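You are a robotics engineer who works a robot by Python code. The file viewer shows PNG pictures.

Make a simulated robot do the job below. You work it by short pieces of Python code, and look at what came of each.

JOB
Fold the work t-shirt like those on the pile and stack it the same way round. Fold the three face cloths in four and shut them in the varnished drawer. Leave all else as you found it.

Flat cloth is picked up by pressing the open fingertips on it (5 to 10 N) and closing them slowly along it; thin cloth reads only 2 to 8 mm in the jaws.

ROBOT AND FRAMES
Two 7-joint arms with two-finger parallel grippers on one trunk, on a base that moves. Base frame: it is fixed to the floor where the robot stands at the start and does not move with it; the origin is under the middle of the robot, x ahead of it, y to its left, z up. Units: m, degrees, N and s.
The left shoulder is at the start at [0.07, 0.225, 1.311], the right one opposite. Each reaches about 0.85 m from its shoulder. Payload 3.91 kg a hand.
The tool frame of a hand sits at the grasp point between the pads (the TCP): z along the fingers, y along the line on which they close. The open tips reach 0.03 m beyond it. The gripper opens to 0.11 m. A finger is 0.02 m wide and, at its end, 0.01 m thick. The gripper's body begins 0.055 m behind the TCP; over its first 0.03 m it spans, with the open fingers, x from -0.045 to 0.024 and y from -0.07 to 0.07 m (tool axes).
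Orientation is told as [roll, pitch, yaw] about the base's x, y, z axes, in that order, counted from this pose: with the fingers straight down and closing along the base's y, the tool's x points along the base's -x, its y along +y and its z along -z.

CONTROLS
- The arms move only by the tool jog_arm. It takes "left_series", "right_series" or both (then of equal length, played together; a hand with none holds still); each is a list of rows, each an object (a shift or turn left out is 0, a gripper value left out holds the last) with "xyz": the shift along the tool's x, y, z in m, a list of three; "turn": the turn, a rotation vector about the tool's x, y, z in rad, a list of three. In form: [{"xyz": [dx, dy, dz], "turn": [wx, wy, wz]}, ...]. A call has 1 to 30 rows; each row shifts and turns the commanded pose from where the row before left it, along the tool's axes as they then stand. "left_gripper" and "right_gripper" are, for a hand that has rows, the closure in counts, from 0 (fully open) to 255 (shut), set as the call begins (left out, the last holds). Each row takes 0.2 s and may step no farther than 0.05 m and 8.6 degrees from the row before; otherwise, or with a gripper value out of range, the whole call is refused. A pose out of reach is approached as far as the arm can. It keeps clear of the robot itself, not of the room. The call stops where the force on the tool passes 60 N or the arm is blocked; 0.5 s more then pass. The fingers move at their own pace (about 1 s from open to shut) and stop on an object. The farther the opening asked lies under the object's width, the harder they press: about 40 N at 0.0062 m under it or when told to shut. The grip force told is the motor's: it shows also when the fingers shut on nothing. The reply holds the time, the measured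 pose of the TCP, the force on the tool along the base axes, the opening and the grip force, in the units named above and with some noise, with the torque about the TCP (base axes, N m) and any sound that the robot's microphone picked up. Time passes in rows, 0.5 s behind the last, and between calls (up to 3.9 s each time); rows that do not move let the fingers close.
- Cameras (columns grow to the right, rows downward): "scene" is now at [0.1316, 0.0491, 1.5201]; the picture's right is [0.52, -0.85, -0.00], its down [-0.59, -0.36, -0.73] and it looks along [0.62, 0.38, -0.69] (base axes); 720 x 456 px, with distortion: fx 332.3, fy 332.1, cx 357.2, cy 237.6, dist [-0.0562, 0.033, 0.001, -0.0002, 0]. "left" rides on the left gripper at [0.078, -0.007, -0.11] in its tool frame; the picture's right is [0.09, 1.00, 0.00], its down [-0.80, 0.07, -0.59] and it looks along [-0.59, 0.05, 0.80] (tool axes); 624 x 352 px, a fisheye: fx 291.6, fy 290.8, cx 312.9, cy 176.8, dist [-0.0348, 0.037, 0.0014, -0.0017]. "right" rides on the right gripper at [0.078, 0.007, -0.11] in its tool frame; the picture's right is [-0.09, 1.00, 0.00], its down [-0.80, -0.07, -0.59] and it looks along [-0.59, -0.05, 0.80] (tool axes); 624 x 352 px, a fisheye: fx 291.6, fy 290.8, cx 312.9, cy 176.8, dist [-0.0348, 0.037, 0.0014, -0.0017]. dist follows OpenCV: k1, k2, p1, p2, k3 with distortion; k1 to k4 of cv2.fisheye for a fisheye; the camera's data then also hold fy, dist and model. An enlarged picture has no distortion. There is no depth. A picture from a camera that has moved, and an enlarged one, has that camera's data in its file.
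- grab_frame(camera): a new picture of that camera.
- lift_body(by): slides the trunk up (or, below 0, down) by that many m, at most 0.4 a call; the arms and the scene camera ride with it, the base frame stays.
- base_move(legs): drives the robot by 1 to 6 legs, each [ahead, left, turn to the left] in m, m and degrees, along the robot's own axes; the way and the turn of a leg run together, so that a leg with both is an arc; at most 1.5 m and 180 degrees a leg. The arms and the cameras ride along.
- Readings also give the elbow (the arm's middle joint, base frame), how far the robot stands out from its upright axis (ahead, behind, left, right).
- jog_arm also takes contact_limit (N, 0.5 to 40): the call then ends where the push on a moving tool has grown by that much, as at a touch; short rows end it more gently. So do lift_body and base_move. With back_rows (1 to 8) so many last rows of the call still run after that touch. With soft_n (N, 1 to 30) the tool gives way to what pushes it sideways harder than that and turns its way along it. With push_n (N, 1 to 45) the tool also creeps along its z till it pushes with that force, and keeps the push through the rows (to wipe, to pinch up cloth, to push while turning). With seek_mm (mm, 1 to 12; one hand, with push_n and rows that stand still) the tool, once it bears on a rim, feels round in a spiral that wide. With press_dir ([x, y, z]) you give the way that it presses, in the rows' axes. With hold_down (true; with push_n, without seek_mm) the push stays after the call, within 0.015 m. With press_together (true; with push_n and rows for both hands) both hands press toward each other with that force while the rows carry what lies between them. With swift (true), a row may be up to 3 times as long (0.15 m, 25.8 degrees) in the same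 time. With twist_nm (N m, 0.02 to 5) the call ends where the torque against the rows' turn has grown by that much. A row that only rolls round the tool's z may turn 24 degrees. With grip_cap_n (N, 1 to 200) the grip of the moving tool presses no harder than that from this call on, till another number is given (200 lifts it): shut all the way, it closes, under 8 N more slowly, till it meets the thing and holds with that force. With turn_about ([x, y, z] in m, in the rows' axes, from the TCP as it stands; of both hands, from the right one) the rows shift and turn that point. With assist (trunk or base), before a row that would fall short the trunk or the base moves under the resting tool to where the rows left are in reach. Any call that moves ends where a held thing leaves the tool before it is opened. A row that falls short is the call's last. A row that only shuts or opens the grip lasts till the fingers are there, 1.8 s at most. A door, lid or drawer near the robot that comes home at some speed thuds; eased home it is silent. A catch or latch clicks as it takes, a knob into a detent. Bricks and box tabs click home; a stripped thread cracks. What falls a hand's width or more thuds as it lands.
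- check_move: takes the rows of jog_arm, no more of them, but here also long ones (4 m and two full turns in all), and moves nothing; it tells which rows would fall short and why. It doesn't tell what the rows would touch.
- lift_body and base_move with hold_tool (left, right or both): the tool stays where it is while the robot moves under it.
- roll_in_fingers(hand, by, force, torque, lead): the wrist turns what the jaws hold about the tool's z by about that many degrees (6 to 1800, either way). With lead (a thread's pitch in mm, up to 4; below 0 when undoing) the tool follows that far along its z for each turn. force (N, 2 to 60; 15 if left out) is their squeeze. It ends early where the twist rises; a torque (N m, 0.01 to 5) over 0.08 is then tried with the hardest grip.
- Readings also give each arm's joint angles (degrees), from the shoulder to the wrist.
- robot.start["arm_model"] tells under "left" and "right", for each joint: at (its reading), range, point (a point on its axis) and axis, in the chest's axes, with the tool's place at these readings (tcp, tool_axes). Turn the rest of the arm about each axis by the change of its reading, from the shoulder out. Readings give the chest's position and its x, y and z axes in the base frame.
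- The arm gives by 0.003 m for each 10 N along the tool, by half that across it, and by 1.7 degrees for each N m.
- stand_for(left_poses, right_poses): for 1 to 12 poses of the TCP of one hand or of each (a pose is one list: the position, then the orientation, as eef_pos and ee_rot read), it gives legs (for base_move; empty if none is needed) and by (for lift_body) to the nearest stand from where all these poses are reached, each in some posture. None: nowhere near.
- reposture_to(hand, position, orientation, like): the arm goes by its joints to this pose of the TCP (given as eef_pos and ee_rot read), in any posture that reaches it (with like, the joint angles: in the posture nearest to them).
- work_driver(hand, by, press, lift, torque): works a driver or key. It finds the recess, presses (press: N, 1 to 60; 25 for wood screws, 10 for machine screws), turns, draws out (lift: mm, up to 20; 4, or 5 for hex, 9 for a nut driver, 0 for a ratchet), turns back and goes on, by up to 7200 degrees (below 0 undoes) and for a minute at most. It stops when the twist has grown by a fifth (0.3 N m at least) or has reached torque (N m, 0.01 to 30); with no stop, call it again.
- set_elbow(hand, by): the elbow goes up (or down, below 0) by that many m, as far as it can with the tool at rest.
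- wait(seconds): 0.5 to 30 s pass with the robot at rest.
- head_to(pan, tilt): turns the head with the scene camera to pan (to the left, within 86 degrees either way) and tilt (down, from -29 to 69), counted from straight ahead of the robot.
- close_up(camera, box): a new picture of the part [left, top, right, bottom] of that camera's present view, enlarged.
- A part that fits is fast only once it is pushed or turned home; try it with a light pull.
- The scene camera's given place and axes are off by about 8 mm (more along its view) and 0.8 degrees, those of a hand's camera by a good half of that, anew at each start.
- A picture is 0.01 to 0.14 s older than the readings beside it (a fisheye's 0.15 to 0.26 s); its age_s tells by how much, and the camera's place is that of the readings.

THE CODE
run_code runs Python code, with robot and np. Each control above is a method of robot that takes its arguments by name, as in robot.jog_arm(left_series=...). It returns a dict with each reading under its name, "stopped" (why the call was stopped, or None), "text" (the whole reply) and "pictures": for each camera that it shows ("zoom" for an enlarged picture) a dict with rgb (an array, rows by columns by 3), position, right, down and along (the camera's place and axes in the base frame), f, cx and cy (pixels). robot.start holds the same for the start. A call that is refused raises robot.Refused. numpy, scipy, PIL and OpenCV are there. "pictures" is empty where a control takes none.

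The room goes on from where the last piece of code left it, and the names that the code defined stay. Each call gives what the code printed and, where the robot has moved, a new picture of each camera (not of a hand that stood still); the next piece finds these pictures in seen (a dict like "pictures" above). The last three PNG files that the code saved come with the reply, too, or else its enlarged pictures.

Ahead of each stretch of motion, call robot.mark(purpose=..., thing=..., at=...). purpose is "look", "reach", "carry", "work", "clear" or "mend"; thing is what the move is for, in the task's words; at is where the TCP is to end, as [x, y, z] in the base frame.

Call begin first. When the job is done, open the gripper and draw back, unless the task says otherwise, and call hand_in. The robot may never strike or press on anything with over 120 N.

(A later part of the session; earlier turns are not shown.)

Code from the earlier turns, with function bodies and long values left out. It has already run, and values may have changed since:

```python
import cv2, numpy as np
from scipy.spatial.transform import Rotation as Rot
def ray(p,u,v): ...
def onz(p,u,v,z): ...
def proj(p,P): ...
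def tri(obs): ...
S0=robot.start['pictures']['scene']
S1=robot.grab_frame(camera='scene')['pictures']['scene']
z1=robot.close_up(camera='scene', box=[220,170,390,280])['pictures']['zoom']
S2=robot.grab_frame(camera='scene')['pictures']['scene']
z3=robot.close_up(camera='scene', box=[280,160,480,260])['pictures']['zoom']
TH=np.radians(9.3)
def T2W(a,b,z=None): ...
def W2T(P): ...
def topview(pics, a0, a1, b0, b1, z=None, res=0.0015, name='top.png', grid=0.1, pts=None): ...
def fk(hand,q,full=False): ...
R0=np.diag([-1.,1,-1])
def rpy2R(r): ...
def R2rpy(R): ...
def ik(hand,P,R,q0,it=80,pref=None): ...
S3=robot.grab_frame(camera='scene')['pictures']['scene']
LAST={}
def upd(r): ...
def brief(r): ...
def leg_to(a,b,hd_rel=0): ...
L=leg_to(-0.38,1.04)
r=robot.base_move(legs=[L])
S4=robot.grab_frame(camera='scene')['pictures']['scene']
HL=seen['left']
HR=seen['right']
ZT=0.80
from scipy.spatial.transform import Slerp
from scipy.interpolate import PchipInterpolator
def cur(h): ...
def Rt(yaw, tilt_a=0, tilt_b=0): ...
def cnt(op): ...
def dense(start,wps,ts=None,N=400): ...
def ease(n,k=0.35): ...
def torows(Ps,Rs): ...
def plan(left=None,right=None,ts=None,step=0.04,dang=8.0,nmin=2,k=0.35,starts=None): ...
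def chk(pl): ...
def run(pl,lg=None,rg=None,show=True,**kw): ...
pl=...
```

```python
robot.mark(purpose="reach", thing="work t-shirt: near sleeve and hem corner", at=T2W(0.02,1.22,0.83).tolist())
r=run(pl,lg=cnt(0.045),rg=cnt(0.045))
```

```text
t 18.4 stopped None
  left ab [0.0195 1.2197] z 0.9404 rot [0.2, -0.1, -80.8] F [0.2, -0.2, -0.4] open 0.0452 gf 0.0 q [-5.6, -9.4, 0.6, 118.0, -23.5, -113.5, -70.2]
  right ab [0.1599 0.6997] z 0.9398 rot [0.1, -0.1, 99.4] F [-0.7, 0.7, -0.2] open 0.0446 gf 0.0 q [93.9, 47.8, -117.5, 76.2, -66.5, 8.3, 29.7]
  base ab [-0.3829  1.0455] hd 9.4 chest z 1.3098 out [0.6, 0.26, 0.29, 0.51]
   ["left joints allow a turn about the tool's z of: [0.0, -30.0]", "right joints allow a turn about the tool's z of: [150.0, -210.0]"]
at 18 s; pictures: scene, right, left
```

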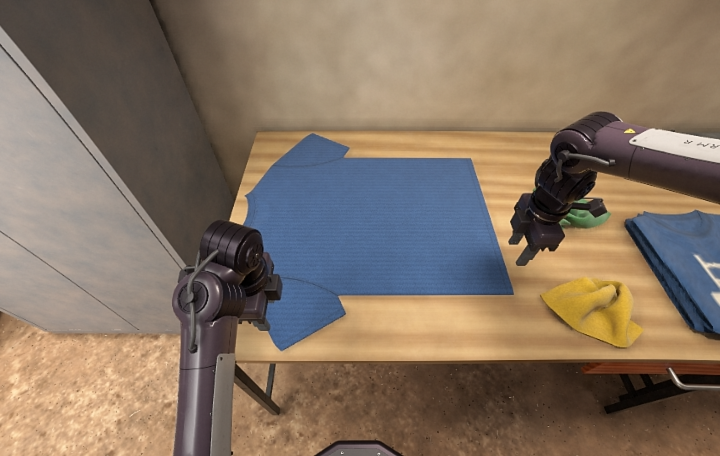

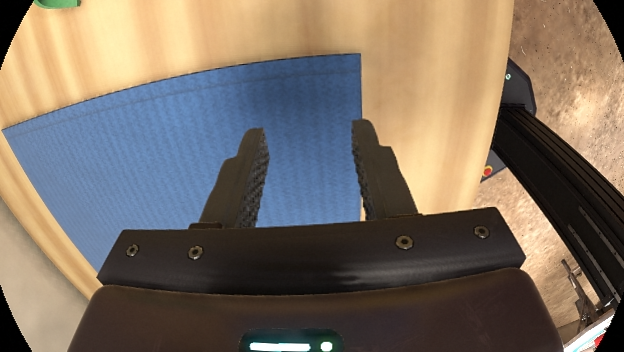

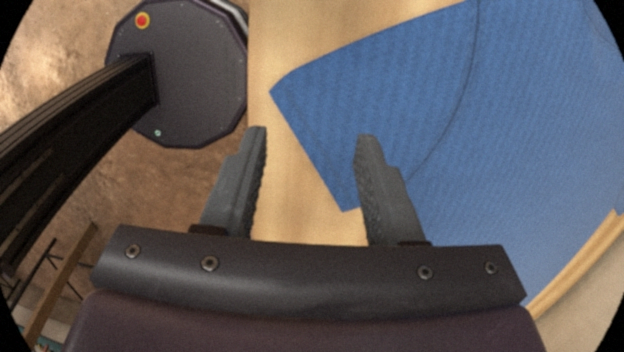

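```python
S5=seen['scene'];HL5=seen['left'];HR5=seen['right']
def sh(P): 
    if isinstance(P,tuple): return (W2T(P[0]),round(P[0][2],4),np.round(P[1],4))
    return (W2T(P),round(P[2],4))
print('tipN',sh(tri([(S5,282,350.5),(HL5,270,92)])),sh(tri([(HR,500,184),(HL5,270,92)])))
print('slN1',sh(tri([(S5,345,314),(HL5,342,212)])))
print('hemN',sh(tri([(S5,513,294),(HR5,360,53)])))
print('hemF',sh(tri([(S5,471,159),(HR5,2,130)])))
for z in (0.1,0.2,0.3):
    print(z,'col',W2T(onz(HL5,157,105,z)),W2T(onz(HL5,152,55,z)),'base front',W2T(onz(HL5,249,75,z)),'sides',W2T(onz(HL5,175,148,z)),W2T(onz(HL5,105,65,z)))
print('estop',sh(tri([(HL5,142,19),(HR5,487,172)])),'led',sh(tri([(HL5,157,133),(HR5,508,76)])))
a=robot.close_up(camera='left',box=[0,0,280,300])['pictures']['zoom'];b=robot.close_up(camera='right',box=[440,40,624,352])['pictures']['zoom']
```

```text
tipN (array([-0.0113,  1.2069]), np.float64(0.8142), array([0.0052, 0.0052])) (array([-0.017 ,  1.2078]), np.float64(0.8062), array([0.0008, 0.0008]))
slN1 (array([0.0706, 1.0748]), np.float64(0.8154), array([0.0052, 0.0052]))
hemN (array([0.1228, 0.6774]), np.float64(0.8154), array([0.0052, 0.0052]))
hemF (array([0.6261, 0.6763]), np.float64(0.804), array([0.0053, 0.0053]))
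0.1 col [-0.5482  0.8853] [-0.5412  1.0853] base front [-0.1756  1.0043] sides [-0.4991  0.6922] [-0.7693  1.0627]
0.2 col [-0.4891  0.9288] [-0.4829  1.1077] base front [-0.1558  1.0352] sides [-0.4452  0.756 ] [-0.6869  1.0875]
0.3 col [-0.43    0.9722] [-0.4245  1.1301] base front [-0.1359  1.0661] sides [-0.3913  0.8197] [-0.6046  1.1122]
estop (array([-0.4642,  1.236 ]), np.float64(0.2655), array([0.0037, 0.0037])) led (array([-0.4639,  0.8559]), np.float64(0.2626), array([0.0068, 0.0068]))
at 18 s; pictures: 031_zoom.png, 032_zoom.png
```

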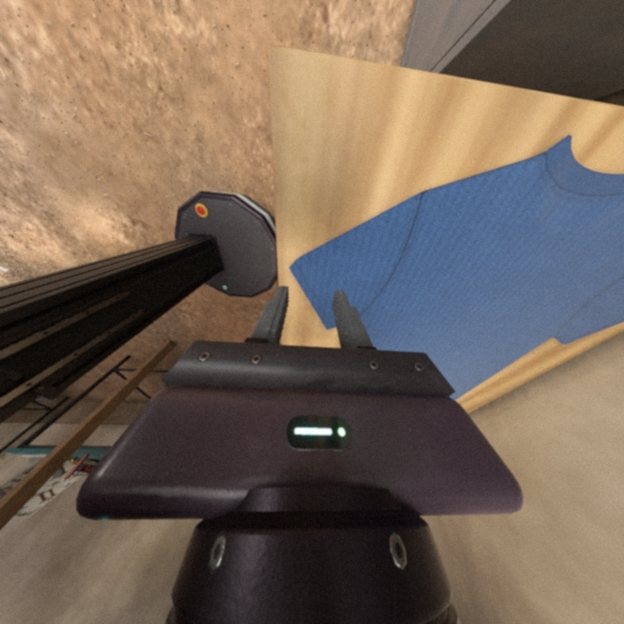

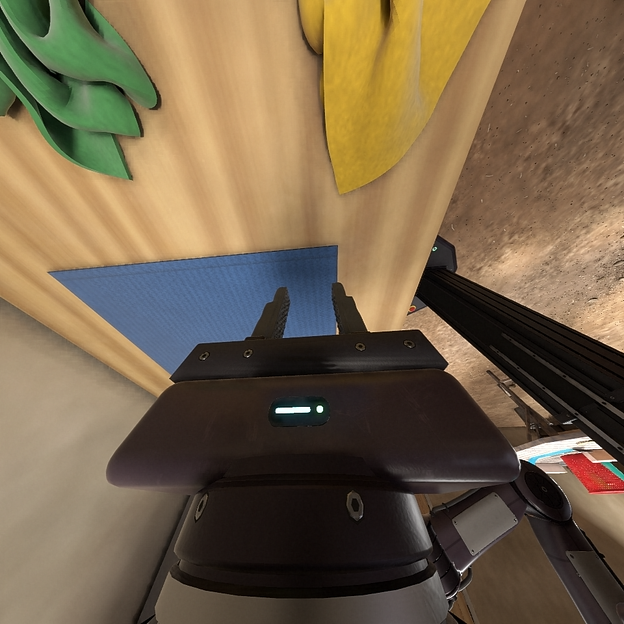

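```python
Z5a=robot.close_up(camera='scene',box=[220,120,500,297])['pictures']['zoom']
Z5b=robot.close_up(camera='scene',box=[490,190,720,380])['pictures']['zoom']
c=robot.close_up(camera='left',box=[0,150,200,352])['pictures']['zoom']
for h,p in(('left',HL5),('right',HR5)):
    P,R=cur(h);op=LAST[h+'_opening']
    print(h,[proj(p,P+R@np.array([x,s*(op/2+t),0.03]))[0].round(1) for s in(-1,1) for x,t in((0.01,0),(0.01,0.01))])
```

```text
left [array([270.8, 120.6]), array([252.4, 119.6]), array([355. , 127.3]), array([372.9, 129.2])]
right [array([269.4, 127.1]), array([251.6, 128.9]), array([352.6, 120.4]), array([371.1, 119.4])]
at 18 s; pictures: 033_zoom.png, 034_zoom.png, 035_zoom.png
```

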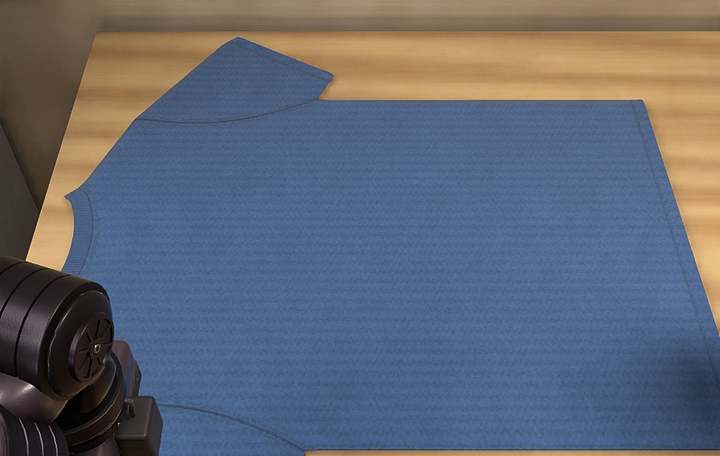

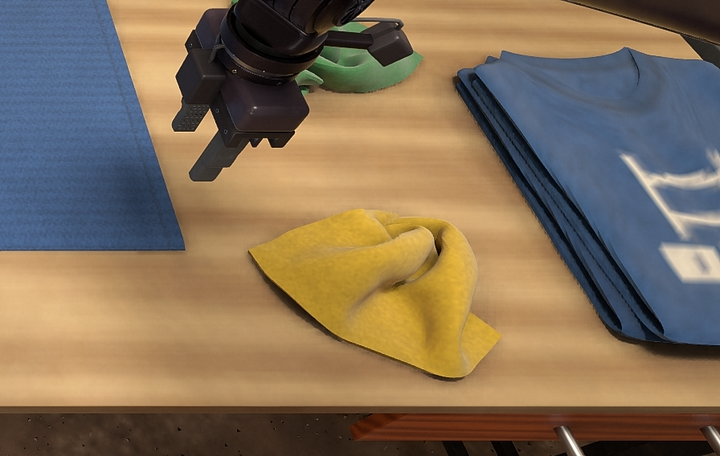

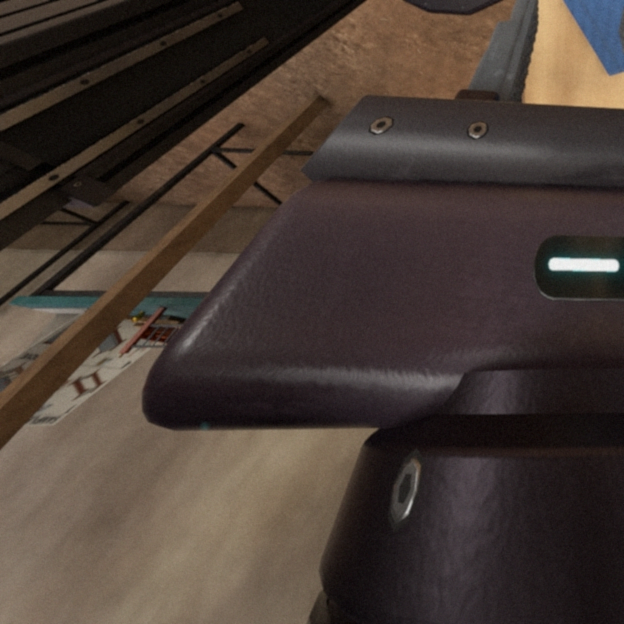

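```python
from scipy.optimize import least_squares
def tag(p,cam,parent=None):
    q=parent or p
    p['cam']=cam;p['frame']=np.array([q['right'],q['down'],q['along']],float).T;return p
CAL={'scene':np.zeros(6),'left':np.zeros(6),'right':np.zeros(6)}
def C(p,cal=None):
    x=(cal or CAL)[p['cam']];F=p['frame']
    Rw=Rot.from_rotvec(F@x[:3]).as_matrix();q=dict(p)
    for k in('right','down','along'):q[k]=Rw@np.array(p[k])
    q['position']=np.array(p['position'])+F@x[3:];return q
for p in(S0,S1,S2,S3,S4,S5):tag(p,'scene')
tag(z1,'scene',S1);tag(z3,'scene',S2);tag(Z5a,'scene',S5);tag(Z5b,'scene',S5)
tag(HL,'left');tag(HL5,'left');tag(HR,'right');tag(HR5,'right');WL5=tag(a,'left',HL5);WR5=tag(b,'right',HR5)
OBS={ # name: (kind,[(pic,u,v,sigma)])
'FL':('t',[(S0,67,158,1.5),(z3,20,187,2),(S4,191,359.5,1),(HL,124,114,2),(WL5,272,47,2)]),
'BL':('t',[(S0,196,93,1.5),(z3,402,80,3),(Z5a,95,31,2)]),
'BR':('t',[(S0,438,132,1),(S1,87,231,1),(S2,640,263,1),(S4,652,134,1)]),
'FR':('t',[(S0,383,247,1.5),(S2,536,374,1.5),(S1,93,395,1.5),(S3,225,98,1.5)]),
'tipN':('c',[(z3,95,225,2),(S5,282,350.5,1),(HL5,270,92,1.5),(WL5,290,266,1.5)]),
'slN1':('c',[(z3,197,241,2),(S5,345,314,1),(HL5,342,212,1.5)]),
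'hemN':('c',[(z3,420,348,2),(Z5b,185,249,1.5),(HR5,360,53,1)]),
'hemF':('c',[(z3,678,235,2),(Z5a,643,100,1.5),(HR5,2,130,2),(WR5,49,271,1.5)]),
'neckN':('c',[(z3,203,140,2),(S4,234,237,1),(WL5,570,135,2)]),
'neckF':('c',[(z3,275,120,2),(Z5a,64,196,1.5)]),
'tipF':('c',[(z3,474,109,3),(Z5a,238,37,2)]),
'slF1':('c',[(z3,494,142,2),(Z5a,333,75,2)]),
'pitF':('c',[(Z5a,318,98,2),(WL5,553,338,2)]),
}
PR,RR=cur('right');opR=LAST['right_opening']
FIX=[(Z5b,184,128,4,PR+RR@np.array([0,-(opR/2+0.005),0.03])),(Z5b,201,177,4,PR+RR@np.array([0,(opR/2+0.005),0.03]))]
print([proj(Z5b,f[4]) for f in FIX])
def BA(zprior=None):
    names=list(OBS)
    def unpack(x): return {'scene':x[0:6],'left':x[6:12],'right':x[12:18]},x[18],x[19:].reshape(-1,2)
    def res(x):
        cal,z,xy=unpack(x);r=[]
        for n,p2 in zip(names,xy):
            kind,obs=OBS[n];P=np.r_[p2,z+(0.004 if kind=='c' else 0)]
            for p,u,v,s in obs:r+=list((proj(C(p,cal),P)[0]-[u,v])/s)
        for p,u,v,s,P in FIX:r+=list((proj(C(p,cal),P)[0]-[u,v])/s)
        for c,k in(('scene',1),('left',0.55),('right',0.55)):
            r+=list(cal[c][:3]/(np.radians(0.6)*k))+list(cal[c][3:]/(np.array([0.005,0.005,0.009])*k))
        if zprior:r.append((z-zprior[0])/zprior[1])
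        return np.array(r)
    x0=np.r_[np.zeros(18),0.805,np.ravel([onz(OBS[n][1][0][0],*OBS[n][1][0][1:3],0.81)[:2] for n in names])]
    o=least_squares(res,x0,loss='soft_l1',f_scale=2)
    cal,z,xy=unpack(o.x);print('rms',np.sqrt(np.mean(o.fun**2)),'max',np.abs(o.fun).max(),'z',z)
    for c in cal:print(c,np.degrees(cal[c][:3]),cal[c][3:]*1000)
    return cal,z,dict(zip(names,xy))
cal,zz,PT=BA()
for n in PT:print(n,W2T(PT[n]))
```

```text
[array([[182.0935, 143.2879]]), array([[199.5989, 192.5798]])]
rms 0.4577930982582804 max 1.115440264252129 z 0.8012804516072681
scene [-0.5222  0.2451  0.3771] [-3.5828  4.3031 -0.7859]
left [ 0.0743  0.2174 -0.1148] [-0.2262 -0.4474  5.4814]
right [-0.0343 -0.0069  0.143 ] [ 1.0019  0.6282 -0.0751]
FL [-0.0324  1.4026]
BL [0.767  1.4054]
BR [ 0.7613 -0.019 ]
FR [-0.0444 -0.0166]
tipN [-0.0149  1.2068]
slN1 [0.0682 1.073 ]
hemN [0.1162 0.6772]
hemF [0.6104 0.6754]
neckN [0.2893 1.3795]
neckF [0.4432 1.3808]
tipF [0.7482 1.2036]
slF1 [0.6627 1.0724]
pitF [0.6163 1.0902]
at 18 s; pictures: none, as the robot has not moved
```

```python
CAL=cal;ZT=0.801
TH=np.radians(8.98);O=PT['FR'].copy()+np.array([0.002,0])
for n in PT:print(n,W2T(PT[n]))
z0=tag(dict(np.load('dummy.npz')) if False else dict(S0),'scene')
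print('pile corners')
print('nearL',sh(tri([(C(S0),298,206),(C(S2),457,294),(C(Z5b),662,331),(C(S3),100,86)])))
print('farL',sh(tri([(C(S0),335,158),(C(S2),506,260),(C(Z5b),473,68)])))
for z in (0.83,0.84,0.85):
    print(z,[W2T(onz(C(S0),*uv,z)) for uv in[(298,206),(335,158),(402,171),(374,224)]],[W2T(onz(C(S3),*uv,z)) for uv in[(100,86),(204,78)]])
topview([C(S0)],-0.05,0.6,-0.05,0.65,z=0.84,res=0.001,name='a.png');
topview([C(S5),C(Z5b)],-0.05,0.6,-0.05,0.65,z=0.84,res=0.001,name='b.png');
topview([C(S4),C(S5)],-0.05,0.85,0.2,1.5,z=0.805,res=0.0012,name='c.png');
```

```text
FL [0.0021 1.4195]
BL [0.8015 1.4268]
BR [0.8037 0.0024]
FR [-0.002   0.0003]
tipN [0.0207 1.2239]
slN1 [0.1045 1.0905]
hemN [0.1547 0.695 ]
hemF [0.6489 0.6959]
neckN [0.3239 1.3983]
neckF [0.4778 1.4004]
tipF [0.7838 1.2248]
slF1 [0.699  1.0932]
pitF [0.6524 1.1107]
pile corners
nearL (array([0.0565, 0.3115]), np.float64(0.8339), array([0.0083, 0.0003, 0.0021, 0.0061]))
farL (array([0.365 , 0.3223]), np.float64(0.834), array([0.0009, 0.0026, 0.0018]))
0.83 [array([0.0488, 0.3118]), array([0.3727, 0.3262]), array([0.3808, 0.0517]), array([0.0578, 0.0475])] [array([0.0702, 0.3168]), array([0.0512, 0.0467])]
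0.84 [array([0.0382, 0.3045]), array([0.3574, 0.3187]), array([0.3654, 0.0482]), array([0.0471, 0.0439])] [array([0.0585, 0.3084]), array([0.0398, 0.0424])]
0.85 [array([0.0277, 0.2971]), array([0.3421, 0.3111]), array([0.35  , 0.0446]), array([0.0364, 0.0404])] [array([0.0467, 0.2999]), array([0.0283, 0.0381])]
at 18 s; pictures: a.png, b.png, c.png
```

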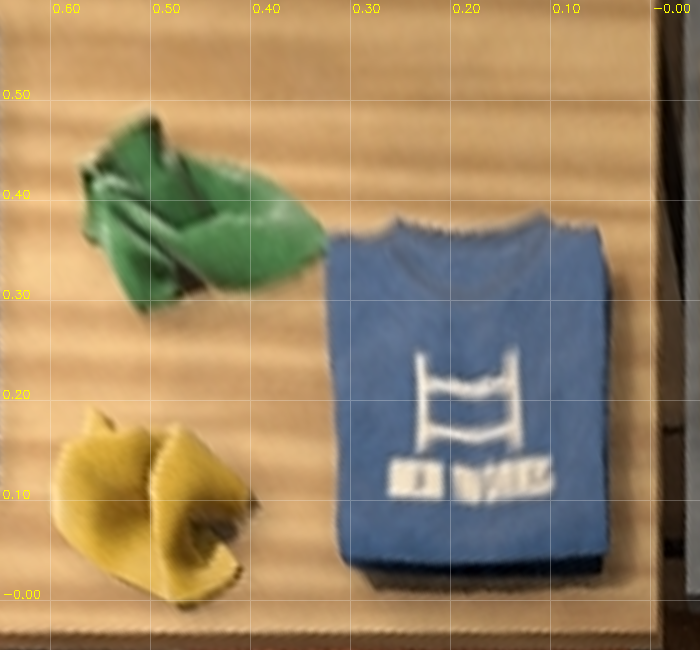

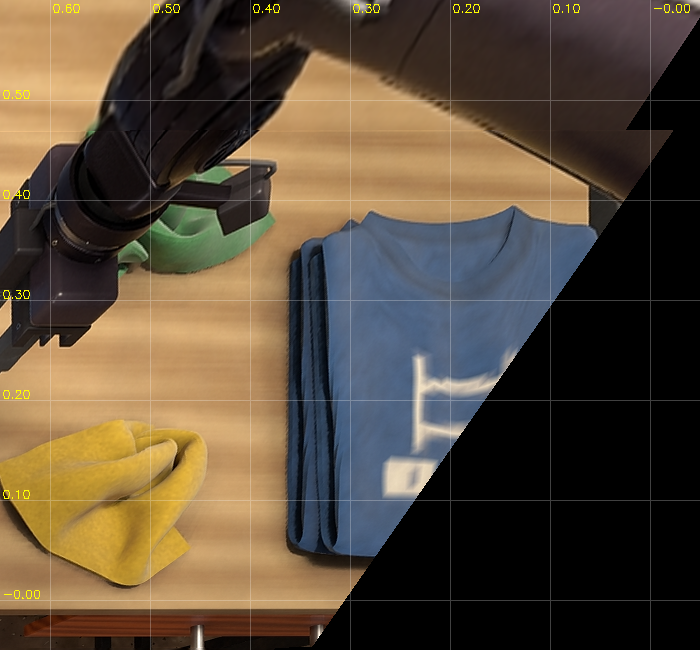

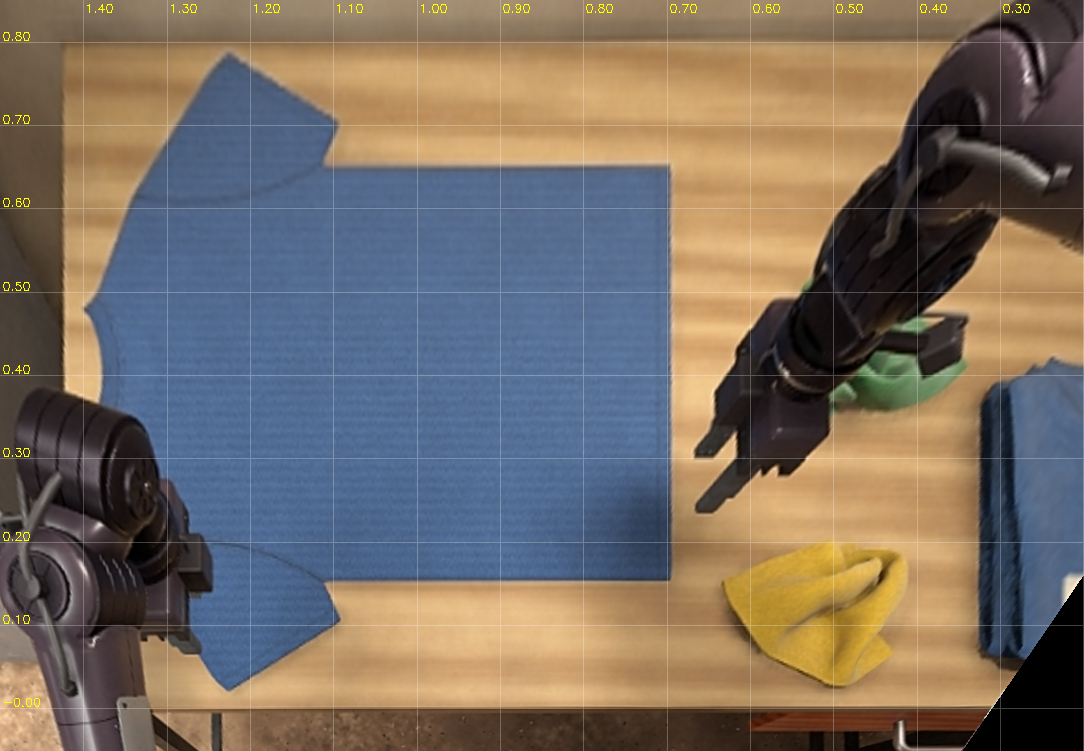

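```python
def grab(cam): return C(tag(robot.grab_frame(camera=cam)['pictures'][cam],cam))
def zoom(cam,box):
    par=robot.grab_frame(camera=cam)['pictures'][cam]
    return C(tag(robot.close_up(camera=cam,box=[int(x) for x in box])['pictures']['zoom'],cam,par))
def still(n,hands=('left','right')): return {h+'_series':[dict(xyz=[0,0,0]) for _ in range(n)] for h in hands}
ZG=ZT+0.03   # TCP height with the tips on the table
gL=(0.0575,1.222);gR=(0.186,0.722)
pl=plan(left=[(T2W(*gL,ZG+0.06),Rt(-90)),(T2W(*gL,ZG+0.012),Rt(-90))],right=[(T2W(*gR,ZG+0.06),Rt(90)),(T2W(*gR,ZG+0.012),Rt(90))],step=0.03,k=0.6)
chk(pl)
robot.mark(purpose="reach", thing="work t-shirt: near sleeve and hem corner", at=T2W(*gL,ZG).tolist())
r=run(pl)
r=run(still(8),push_n=7)
```

```text
6 rows: every row is in reach
t 20.6 stopped None
  left ab [0.0579 1.2228] z 0.843 rot [-0.4, 0.0, -80.7] F [0.3, -2.2, 0.6] open 0.0452 gf 0.0 q [-7.6, -2.7, -3.8, 104.3, -23.9, -97.7, -63.2]
  right ab [0.1853 0.7222] z 0.8437 rot [-0.3, -0.2, 98.9] F [1.3, 0.0, 1.2] open 0.0446 gf 0.0 q [81.5, 44.0, -117.7, 69.7, -55.7, 5.1, 29.5]
  base ab [-0.3464  1.0605] hd 9.4 chest z 1.3099 out [0.58, 0.26, 0.28, 0.5]
   ["left joints allow a turn about the tool's z of: [90.0, -50.0]", "right joints allow a turn about the tool's z of: [160.0, -210.0]"]
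t 22.6 stopped None
  left ab [0.0576 1.2224] z 0.8329 rot [-0.3, 0.0, -80.7] F [1.8, -1.3, 3.8] open 0.0452 gf 0.0 q [-7.6, -1.9, -4.2, 102.8, -23.8, -95.9, -62.7]
  right ab [0.1859 0.7219] z 0.8344 rot [-0.3, -0.2, 98.9] F [-0.4, 1.7, 1.9] open 0.0446 gf 0.1 q [80.2, 43.1, -117.8, 68.1, -54.7, 5.3, 29.1]
  base ab [-0.3464  1.0605] hd 9.4 chest z 1.3099 out [0.58, 0.26, 0.28, 0.49]
   ["left joints allow a turn about the tool's z of: [110.0, -60.0]", "right joints allow a turn about the tool's z of: [160.0, -210.0]"]
at 23 s; pictures: scene, right, left
```

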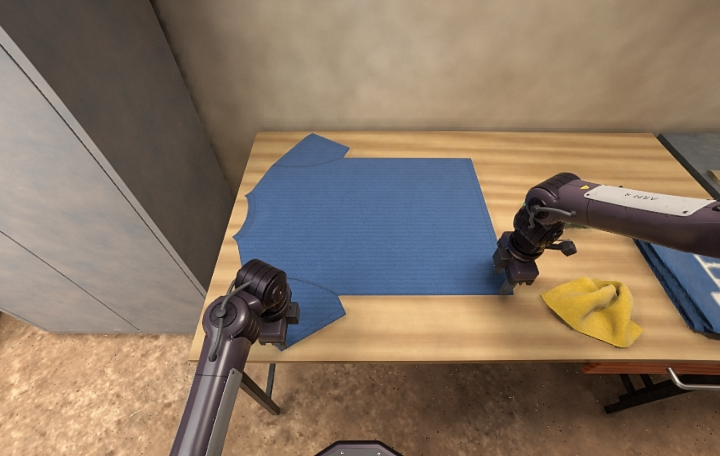

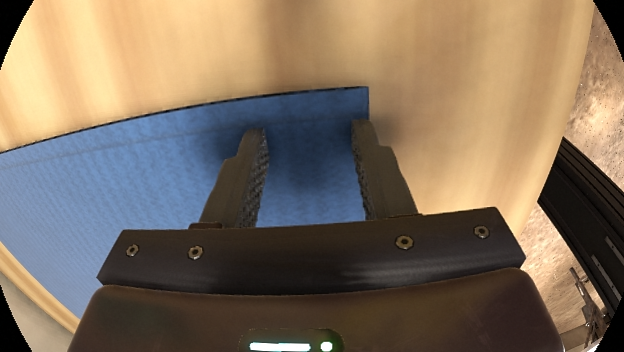

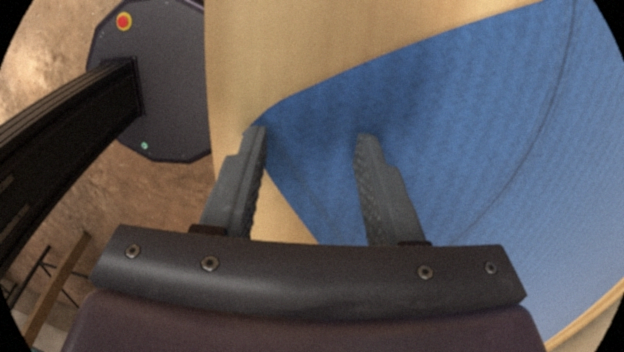

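```python
robot.mark(purpose="work", thing="work t-shirt: pinch the near side", at=T2W(*gL,ZG).tolist())
r=run(still(14),lg=255,rg=255,push_n=7,grip_cap_n=7)
zl=zoom('left',[200,70,420,230]);zr=zoom('right',[200,70,420,230])
```

```text
t 29.3 stopped None
  left ab [0.0577 1.2226] z 0.8327 rot [0.2, 0.0, -80.8] F [1.8, -0.7, 7.2] open 0.0043 gf 8.2 q [-7.7, -1.6, -4.5, 102.8, -23.8, -95.3, -62.3]
  right ab [0.187  0.7222] z 0.8325 rot [-0.3, 0.0, 98.7] F [1.6, 1.0, 6.8] open 0.0076 gf 4.0 q [79.7, 42.6, -117.5, 67.1, -54.7, 5.3, 29.1]
  base ab [-0.3464  1.0605] hd 9.4 chest z 1.3099 out [0.58, 0.26, 0.28, 0.49]
   ["left joints allow a turn about the tool's z of: [120.0, -60.0]", "right joints allow a turn about the tool's z of: [160.0, -210.0]"]
at 29 s; pictures: scene, right, left, 042_zoom.png, 044_zoom.png
```

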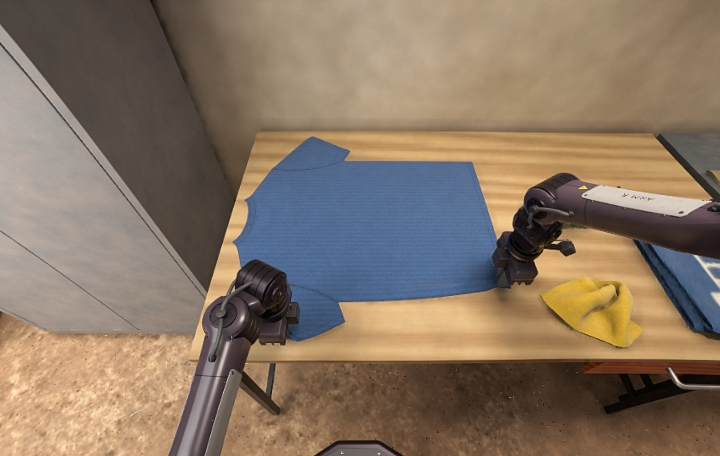

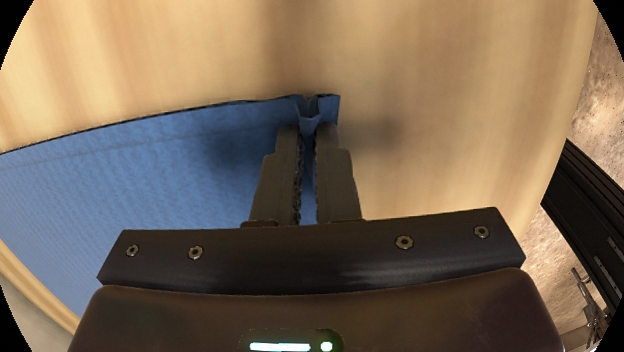

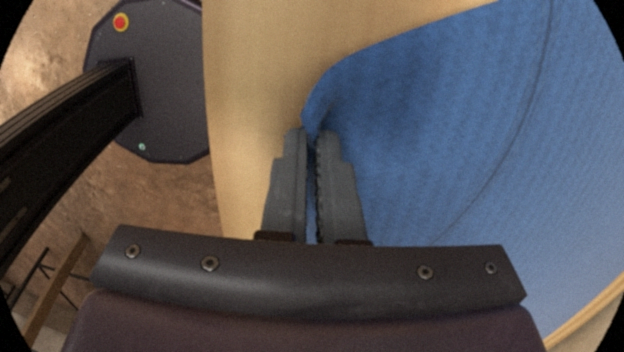

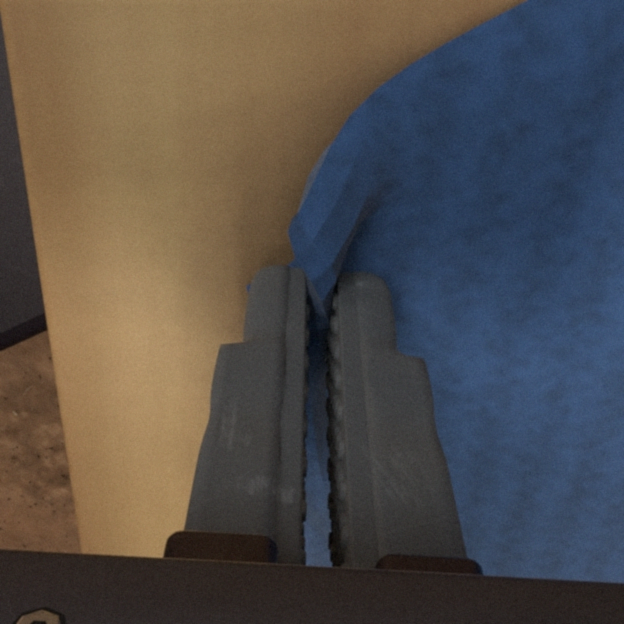

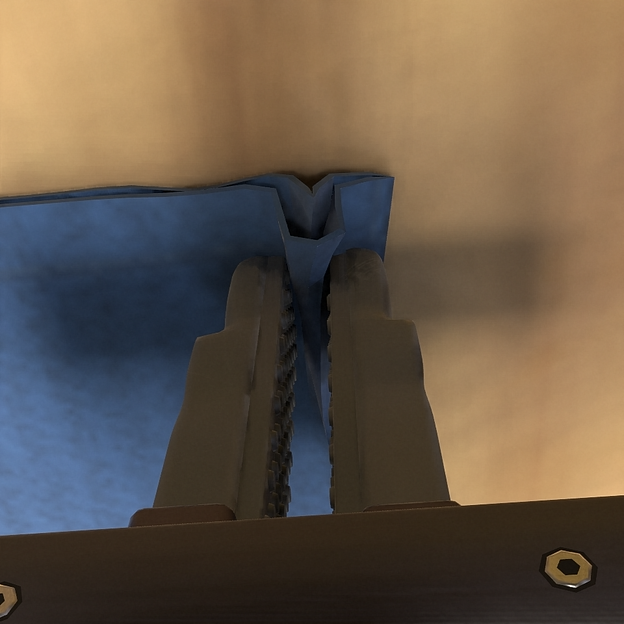

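```python
D=0.19
eL=(T2W(0.08-D,1.222,ZG+0.02),Rt(-90));eR=(T2W(0.208-D,0.722,ZG+0.015),Rt(90))
pl=plan(left=[(T2W(0.045,1.222,ZG+0.014),Rt(-90)),eL],right=[(T2W(0.174,0.722,ZG+0.012),Rt(90)),eR],ts=[0.15,1],step=0.02,k=0.6)
chk(pl)
def arc(F,R0_,R1,h,b0,b1,zend,Rs,n=8,z0=ZG+0.015,sgn=1):
    w=[]
    for i in range(1,n+1):
        t=i/n;th=np.pi*t;R=R0_+(R1-R0_)*t
        w.append((T2W(F-sgn*R*np.cos(th),b0+(b1-b0)*t,z0+(zend-z0)*t+h*np.sin(th)),Rs(t)))
    return w
F=0.2645-D
wl=arc(F,0.1845,0.1765,0.12,1.222,1.222,ZG+0.015,lambda t:Rt(-90));wr=arc(F,0.0565,0.0485,0.035,0.722,0.722,ZG+0.012,lambda t:Rt(90))
p2=plan(left=wl,right=wr,ts=np.arange(1,9)/8,step=0.045,starts={'left':eL,'right':eR})
p1=plan(left=[eL],right=[eR],step=0.045)
chk({k:p1[k]+p2[k] for k in p1})
```

```text
15 rows: every row is in reach
23 rows: left hand would fall short: row 14 (row 14: joint 6 at its end (1 is at the shoulder); short by 0.034 m and 0.0 degrees; another posture of the arm reaches the last pose; with assist the robot looks for a place from which the rows are in reach)
at 29 s; pictures: scene
```

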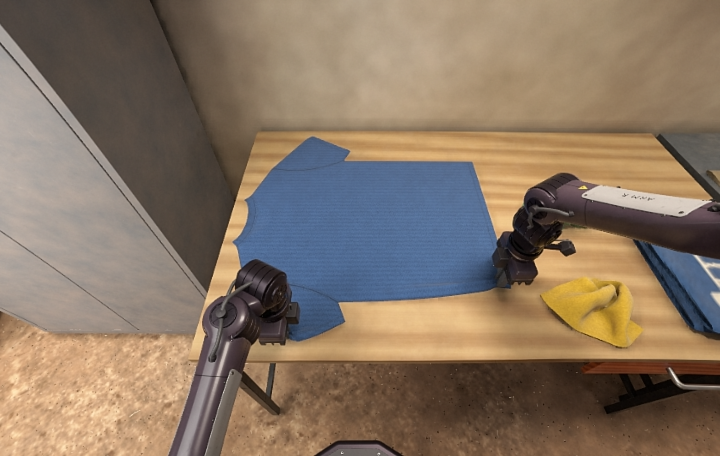

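```python
robot.mark(purpose="work", thing="work t-shirt: draw it into reach", at=eL[0].tolist())
pl={k:[dict(xyz=[0,0,0])]*2+v for k,v in pl.items()}
r=run(pl,lg=255,rg=255,grip_cap_n=25)
S6=grab('scene');topview([S6],-0.2,0.85,0.4,1.5,z=0.805,res=0.0012,name='c.png');
```

```text
t 33.2 stopped None
  left ab [-0.1105  1.2215] z 0.8498 rot [-0.3, 0.1, -81.2] F [0.9, -1.3, -1.3] open 0.004 gf 22.1 q [-39.3, 8.0, -8.8, 128.7, -25.7, -88.8, -53.2]
  right ab [0.0164 0.7207] z 0.8433 rot [0.1, 0.1, 99.1] F [1.1, 1.4, -1.0] open 0.004 gf 24.9 q [80.4, 69.1, -120.5, 106.4, -52.6, -13.7, 34.0]
  base ab [-0.3464  1.0605] hd 9.4 chest z 1.3109 out [0.42, 0.26, 0.32, 0.57]
   ["left joints allow a turn about the tool's z of: [140.0, -290.0]", "right joints allow a turn about the tool's z of: [140.0, -210.0]"]
at 33 s; pictures: scene, right, left, c.png
```

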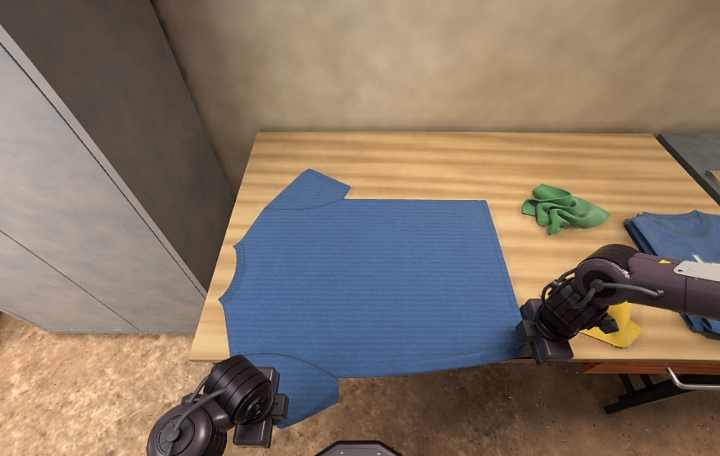

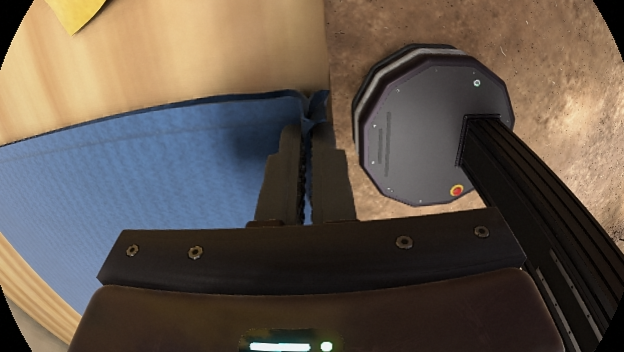

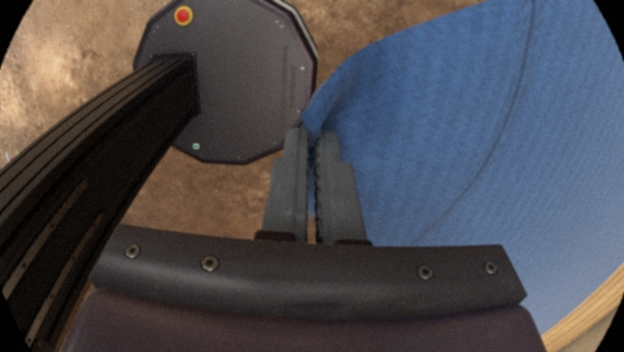

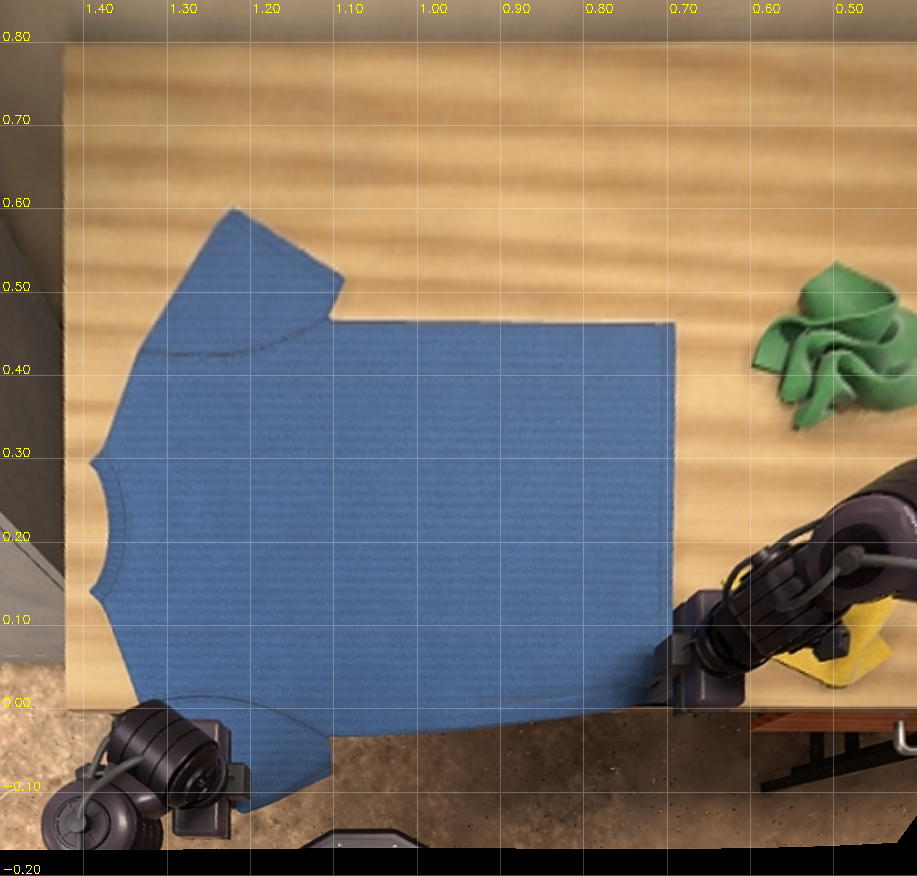

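```python
F=0.0785
wl=arc(F,0.187,0.178,0.11,1.221,1.221,ZG+0.016,lambda t:Rt(-90,tilt_a=14*np.sin(np.pi*t)-14*t**3),z0=ZG+0.019)
wr=arc(F,0.060,0.050,0.035,0.721,0.721,ZG+0.012,lambda t:Rt(90,tilt_a=-30*t),z0=ZG+0.012)
# keep the fingertips (not the TCP) on the arc
def tipfix(w): return [(P-np.array([0,0,0.03])-R@np.array([0,0,0.03]),R) for P,R in w]
wl=tipfix(wl);wr=tipfix(wr)
pl=plan(left=wl,right=wr,ts=np.arange(1,9)/8,step=0.03,k=0.5)
r=robot.check_move(**pl);print(len(pl['left_series']),r['text'])
if 'every row is in reach' in r['text']:
    robot.mark(purpose="work", thing="work t-shirt: fold the near side in", at=wl[-1][0].tolist())
    r=run(pl)
    S6=grab('scene');topview([S6],-0.1,0.7,0.5,1.5,z=0.805,res=0.0012,name='c.png');
```

```text
29 every row is in reach
t 40.8 stopped None
  left ab [0.2642 1.2223] z 0.845 rot [-14.3, 0.2, -81.0] F [0.9, -1.4, 1.3] open 0.0036 gf 21.5 q [49.3, -4.1, -2.0, 27.7, -13.8, -91.2, -72.0]
  right ab [0.1455 0.7237] z 0.8411 rot [29.4, -0.1, 99.0] F [1.2, -0.4, -0.1] open 0.004 gf 24.7 q [74.3, 13.6, -144.5, 26.4, -77.3, 51.7, 12.9]
  base ab [-0.3464  1.0605] hd 9.4 chest z 1.3107 out [0.71, 0.26, 0.28, 0.44]
   ["left joints allow a turn about the tool's z of: [110.0, -280.0]", "right joints allow a turn about the tool's z of: [160.0, -190.0]"]
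at 41 s; pictures: scene, right, left, c.png
```

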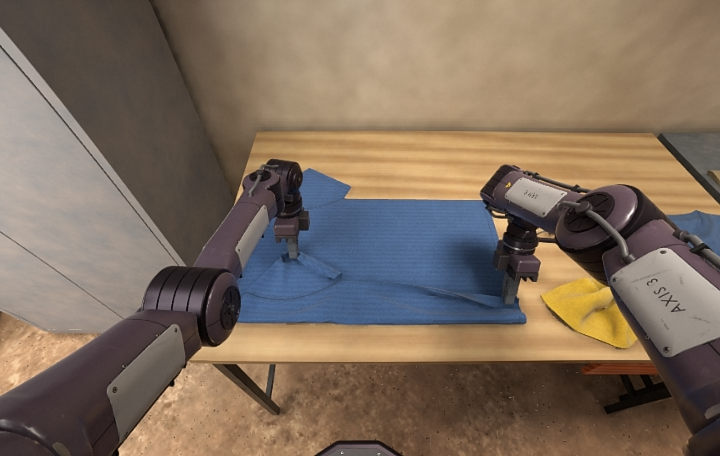

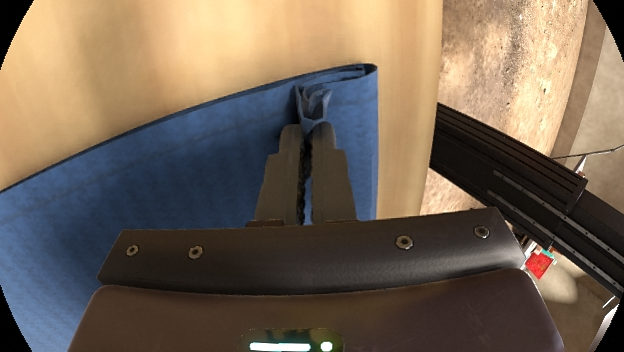

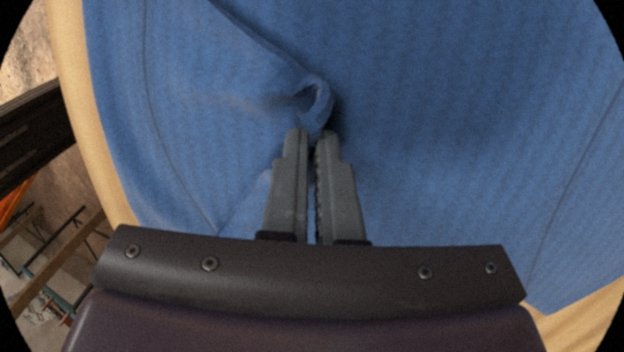

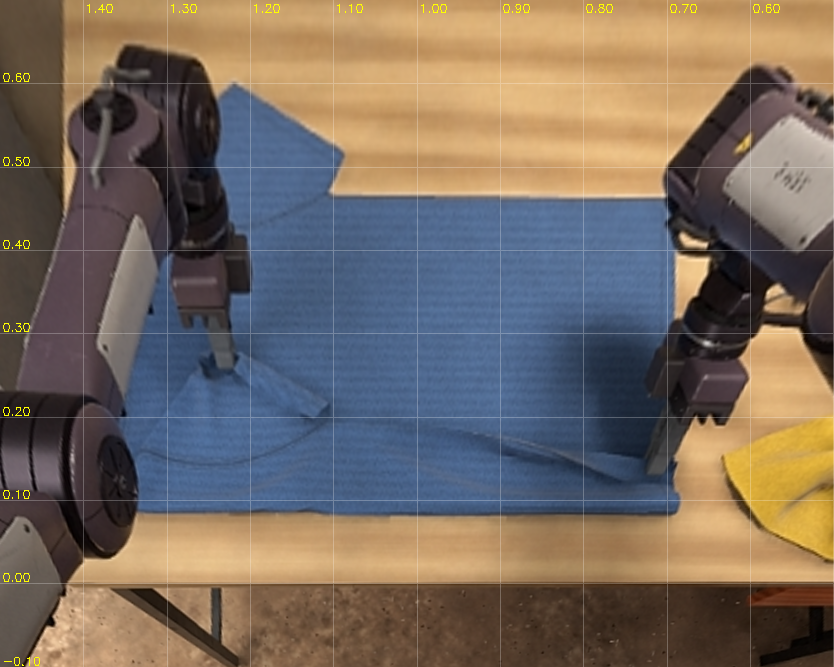

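```python
robot.mark(purpose="clear", thing="work t-shirt", at=T2W(0.28,1.222,ZG+0.012).tolist())
pl=plan(left=[(T2W(0.272,1.222,ZG+0.012),Rt(-90,tilt_a=-4))],right=[(T2W(0.147,0.723,ZG+0.013),Rt(90,tilt_a=-10))],nmin=5)
r=run(pl,lg=cnt(0.03),rg=cnt(0.03))
zl=zoom('left',[200,30,420,190]);zr=zoom('right',[200,30,420,190])
```

```text
t 42.5 stopped None
  left ab [0.2708 1.2214] z 0.8431 rot [-3.8, -0.3, -80.9] F [1.3, -1.3, 0.0] open 0.0307 gf 0.0 q [39.0, -3.0, -3.8, 45.2, -16.5, -87.7, -69.2]
  right ab [0.1436 0.723 ] z 0.8439 rot [10.0, -0.1, 99.0] F [-0.3, -0.6, -0.1] open 0.03 gf 0.1 q [80.4, 43.2, -116.6, 69.1, -65.0, 9.4, 28.4]
  base ab [-0.3464  1.0606] hd 9.4 chest z 1.3106 out [0.68, 0.26, 0.28, 0.49]
   ["left joints allow a turn about the tool's z of: [150.0, -320.0]", "right joints allow a turn about the tool's z of: [150.0, -210.0]"]
at 42 s; pictures: scene, right, left, 058_zoom.png, 060_zoom.png
```

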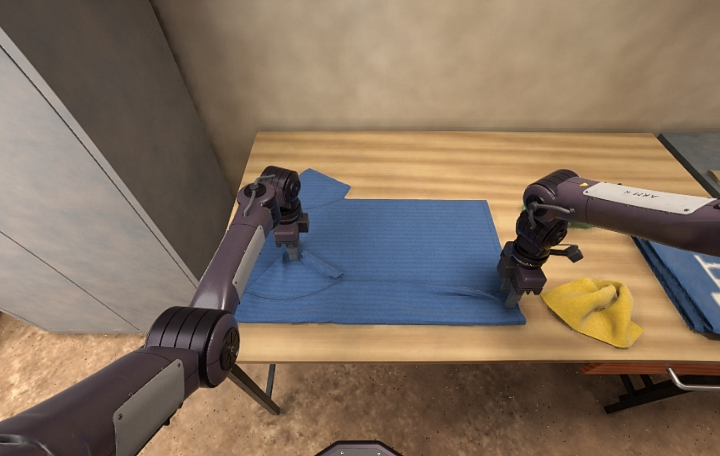

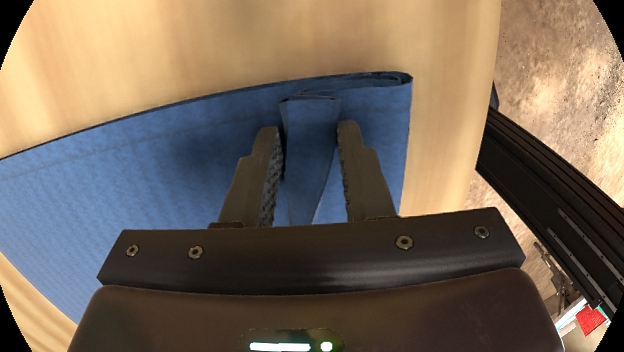

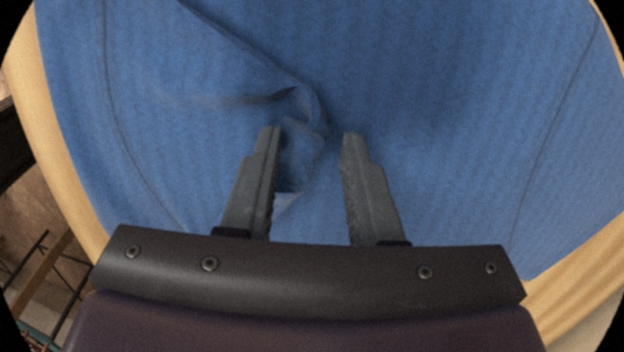

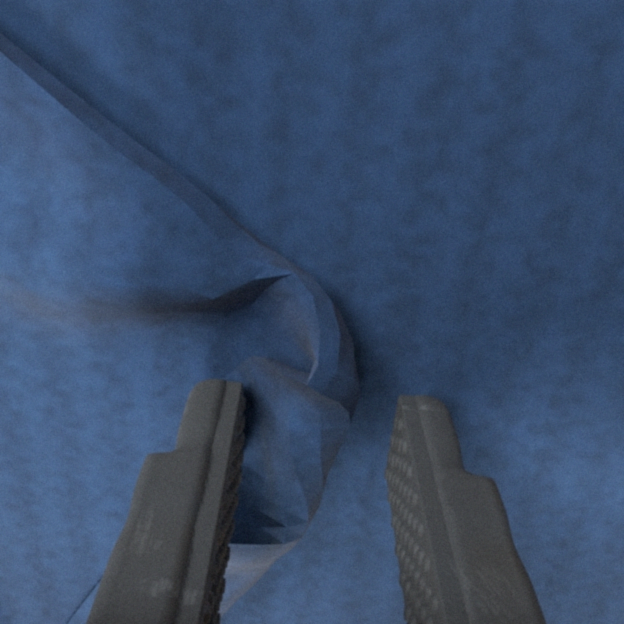

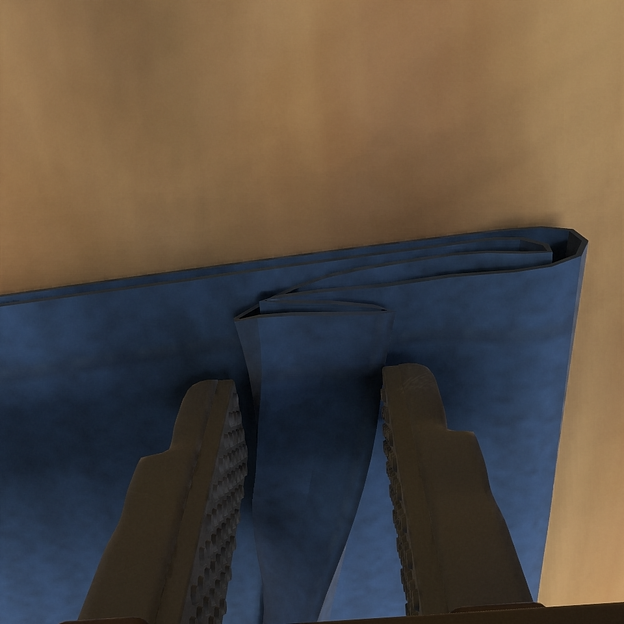

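```python
robot.mark(purpose="work", thing="work t-shirt: stroke the edge flat", at=T2W(0.38,1.222,ZG+0.07).tolist())
pl=plan(left=[(T2W(0.305,1.222,ZG+0.012),Rt(-90,tilt_a=3)),(T2W(0.335,1.222,ZG+0.014),Rt(-90,tilt_a=8)),(T2W(0.36,1.222,ZG+0.08),Rt(-90,tilt_a=15))],
        right=[(T2W(0.18,0.723,ZG+0.012),Rt(90,tilt_a=0)),(T2W(0.215,0.723,ZG+0.013),Rt(90,tilt_a=0)),(T2W(0.25,0.72,ZG+0.08),Rt(90))],ts=[0.35,0.7,1],step=0.02,nmin=12)
r=robot.check_move(**pl);print(len(pl['left_series']),r['text'])
if 'every row is in reach' in r['text']:
    r=run(pl)
    S6=grab('scene');topview([S6],-0.1,0.7,0.5,1.5,z=0.805,res=0.0012,name='c.png');
```

```text
13 every row is in reach
t 46.1 stopped None
  left ab [0.3613 1.2221] z 0.9103 rot [15.1, 0.2, -80.9] F [1.1, -2.0, -0.8] open 0.0307 gf 0.1 q [45.9, -1.0, -9.2, 44.8, -14.4, -74.6, -68.1]
  right ab [0.2498 0.7195] z 0.9113 rot [0.2, -0.2, 99.1] F [-0.7, 1.0, -0.9] open 0.03 gf 0.0 q [87.1, 36.0, -116.2, 55.4, -65.1, 13.4, 23.4]
  base ab [-0.3464  1.0605] hd 9.4 chest z 1.3111 out [0.75, 0.26, 0.28, 0.46]
   ["left joints allow a turn about the tool's z of: [160.0, -330.0]", "right joints allow a turn about the tool's z of: [170.0, -210.0]"]
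at 46 s; pictures: scene, right, left, c.png
```

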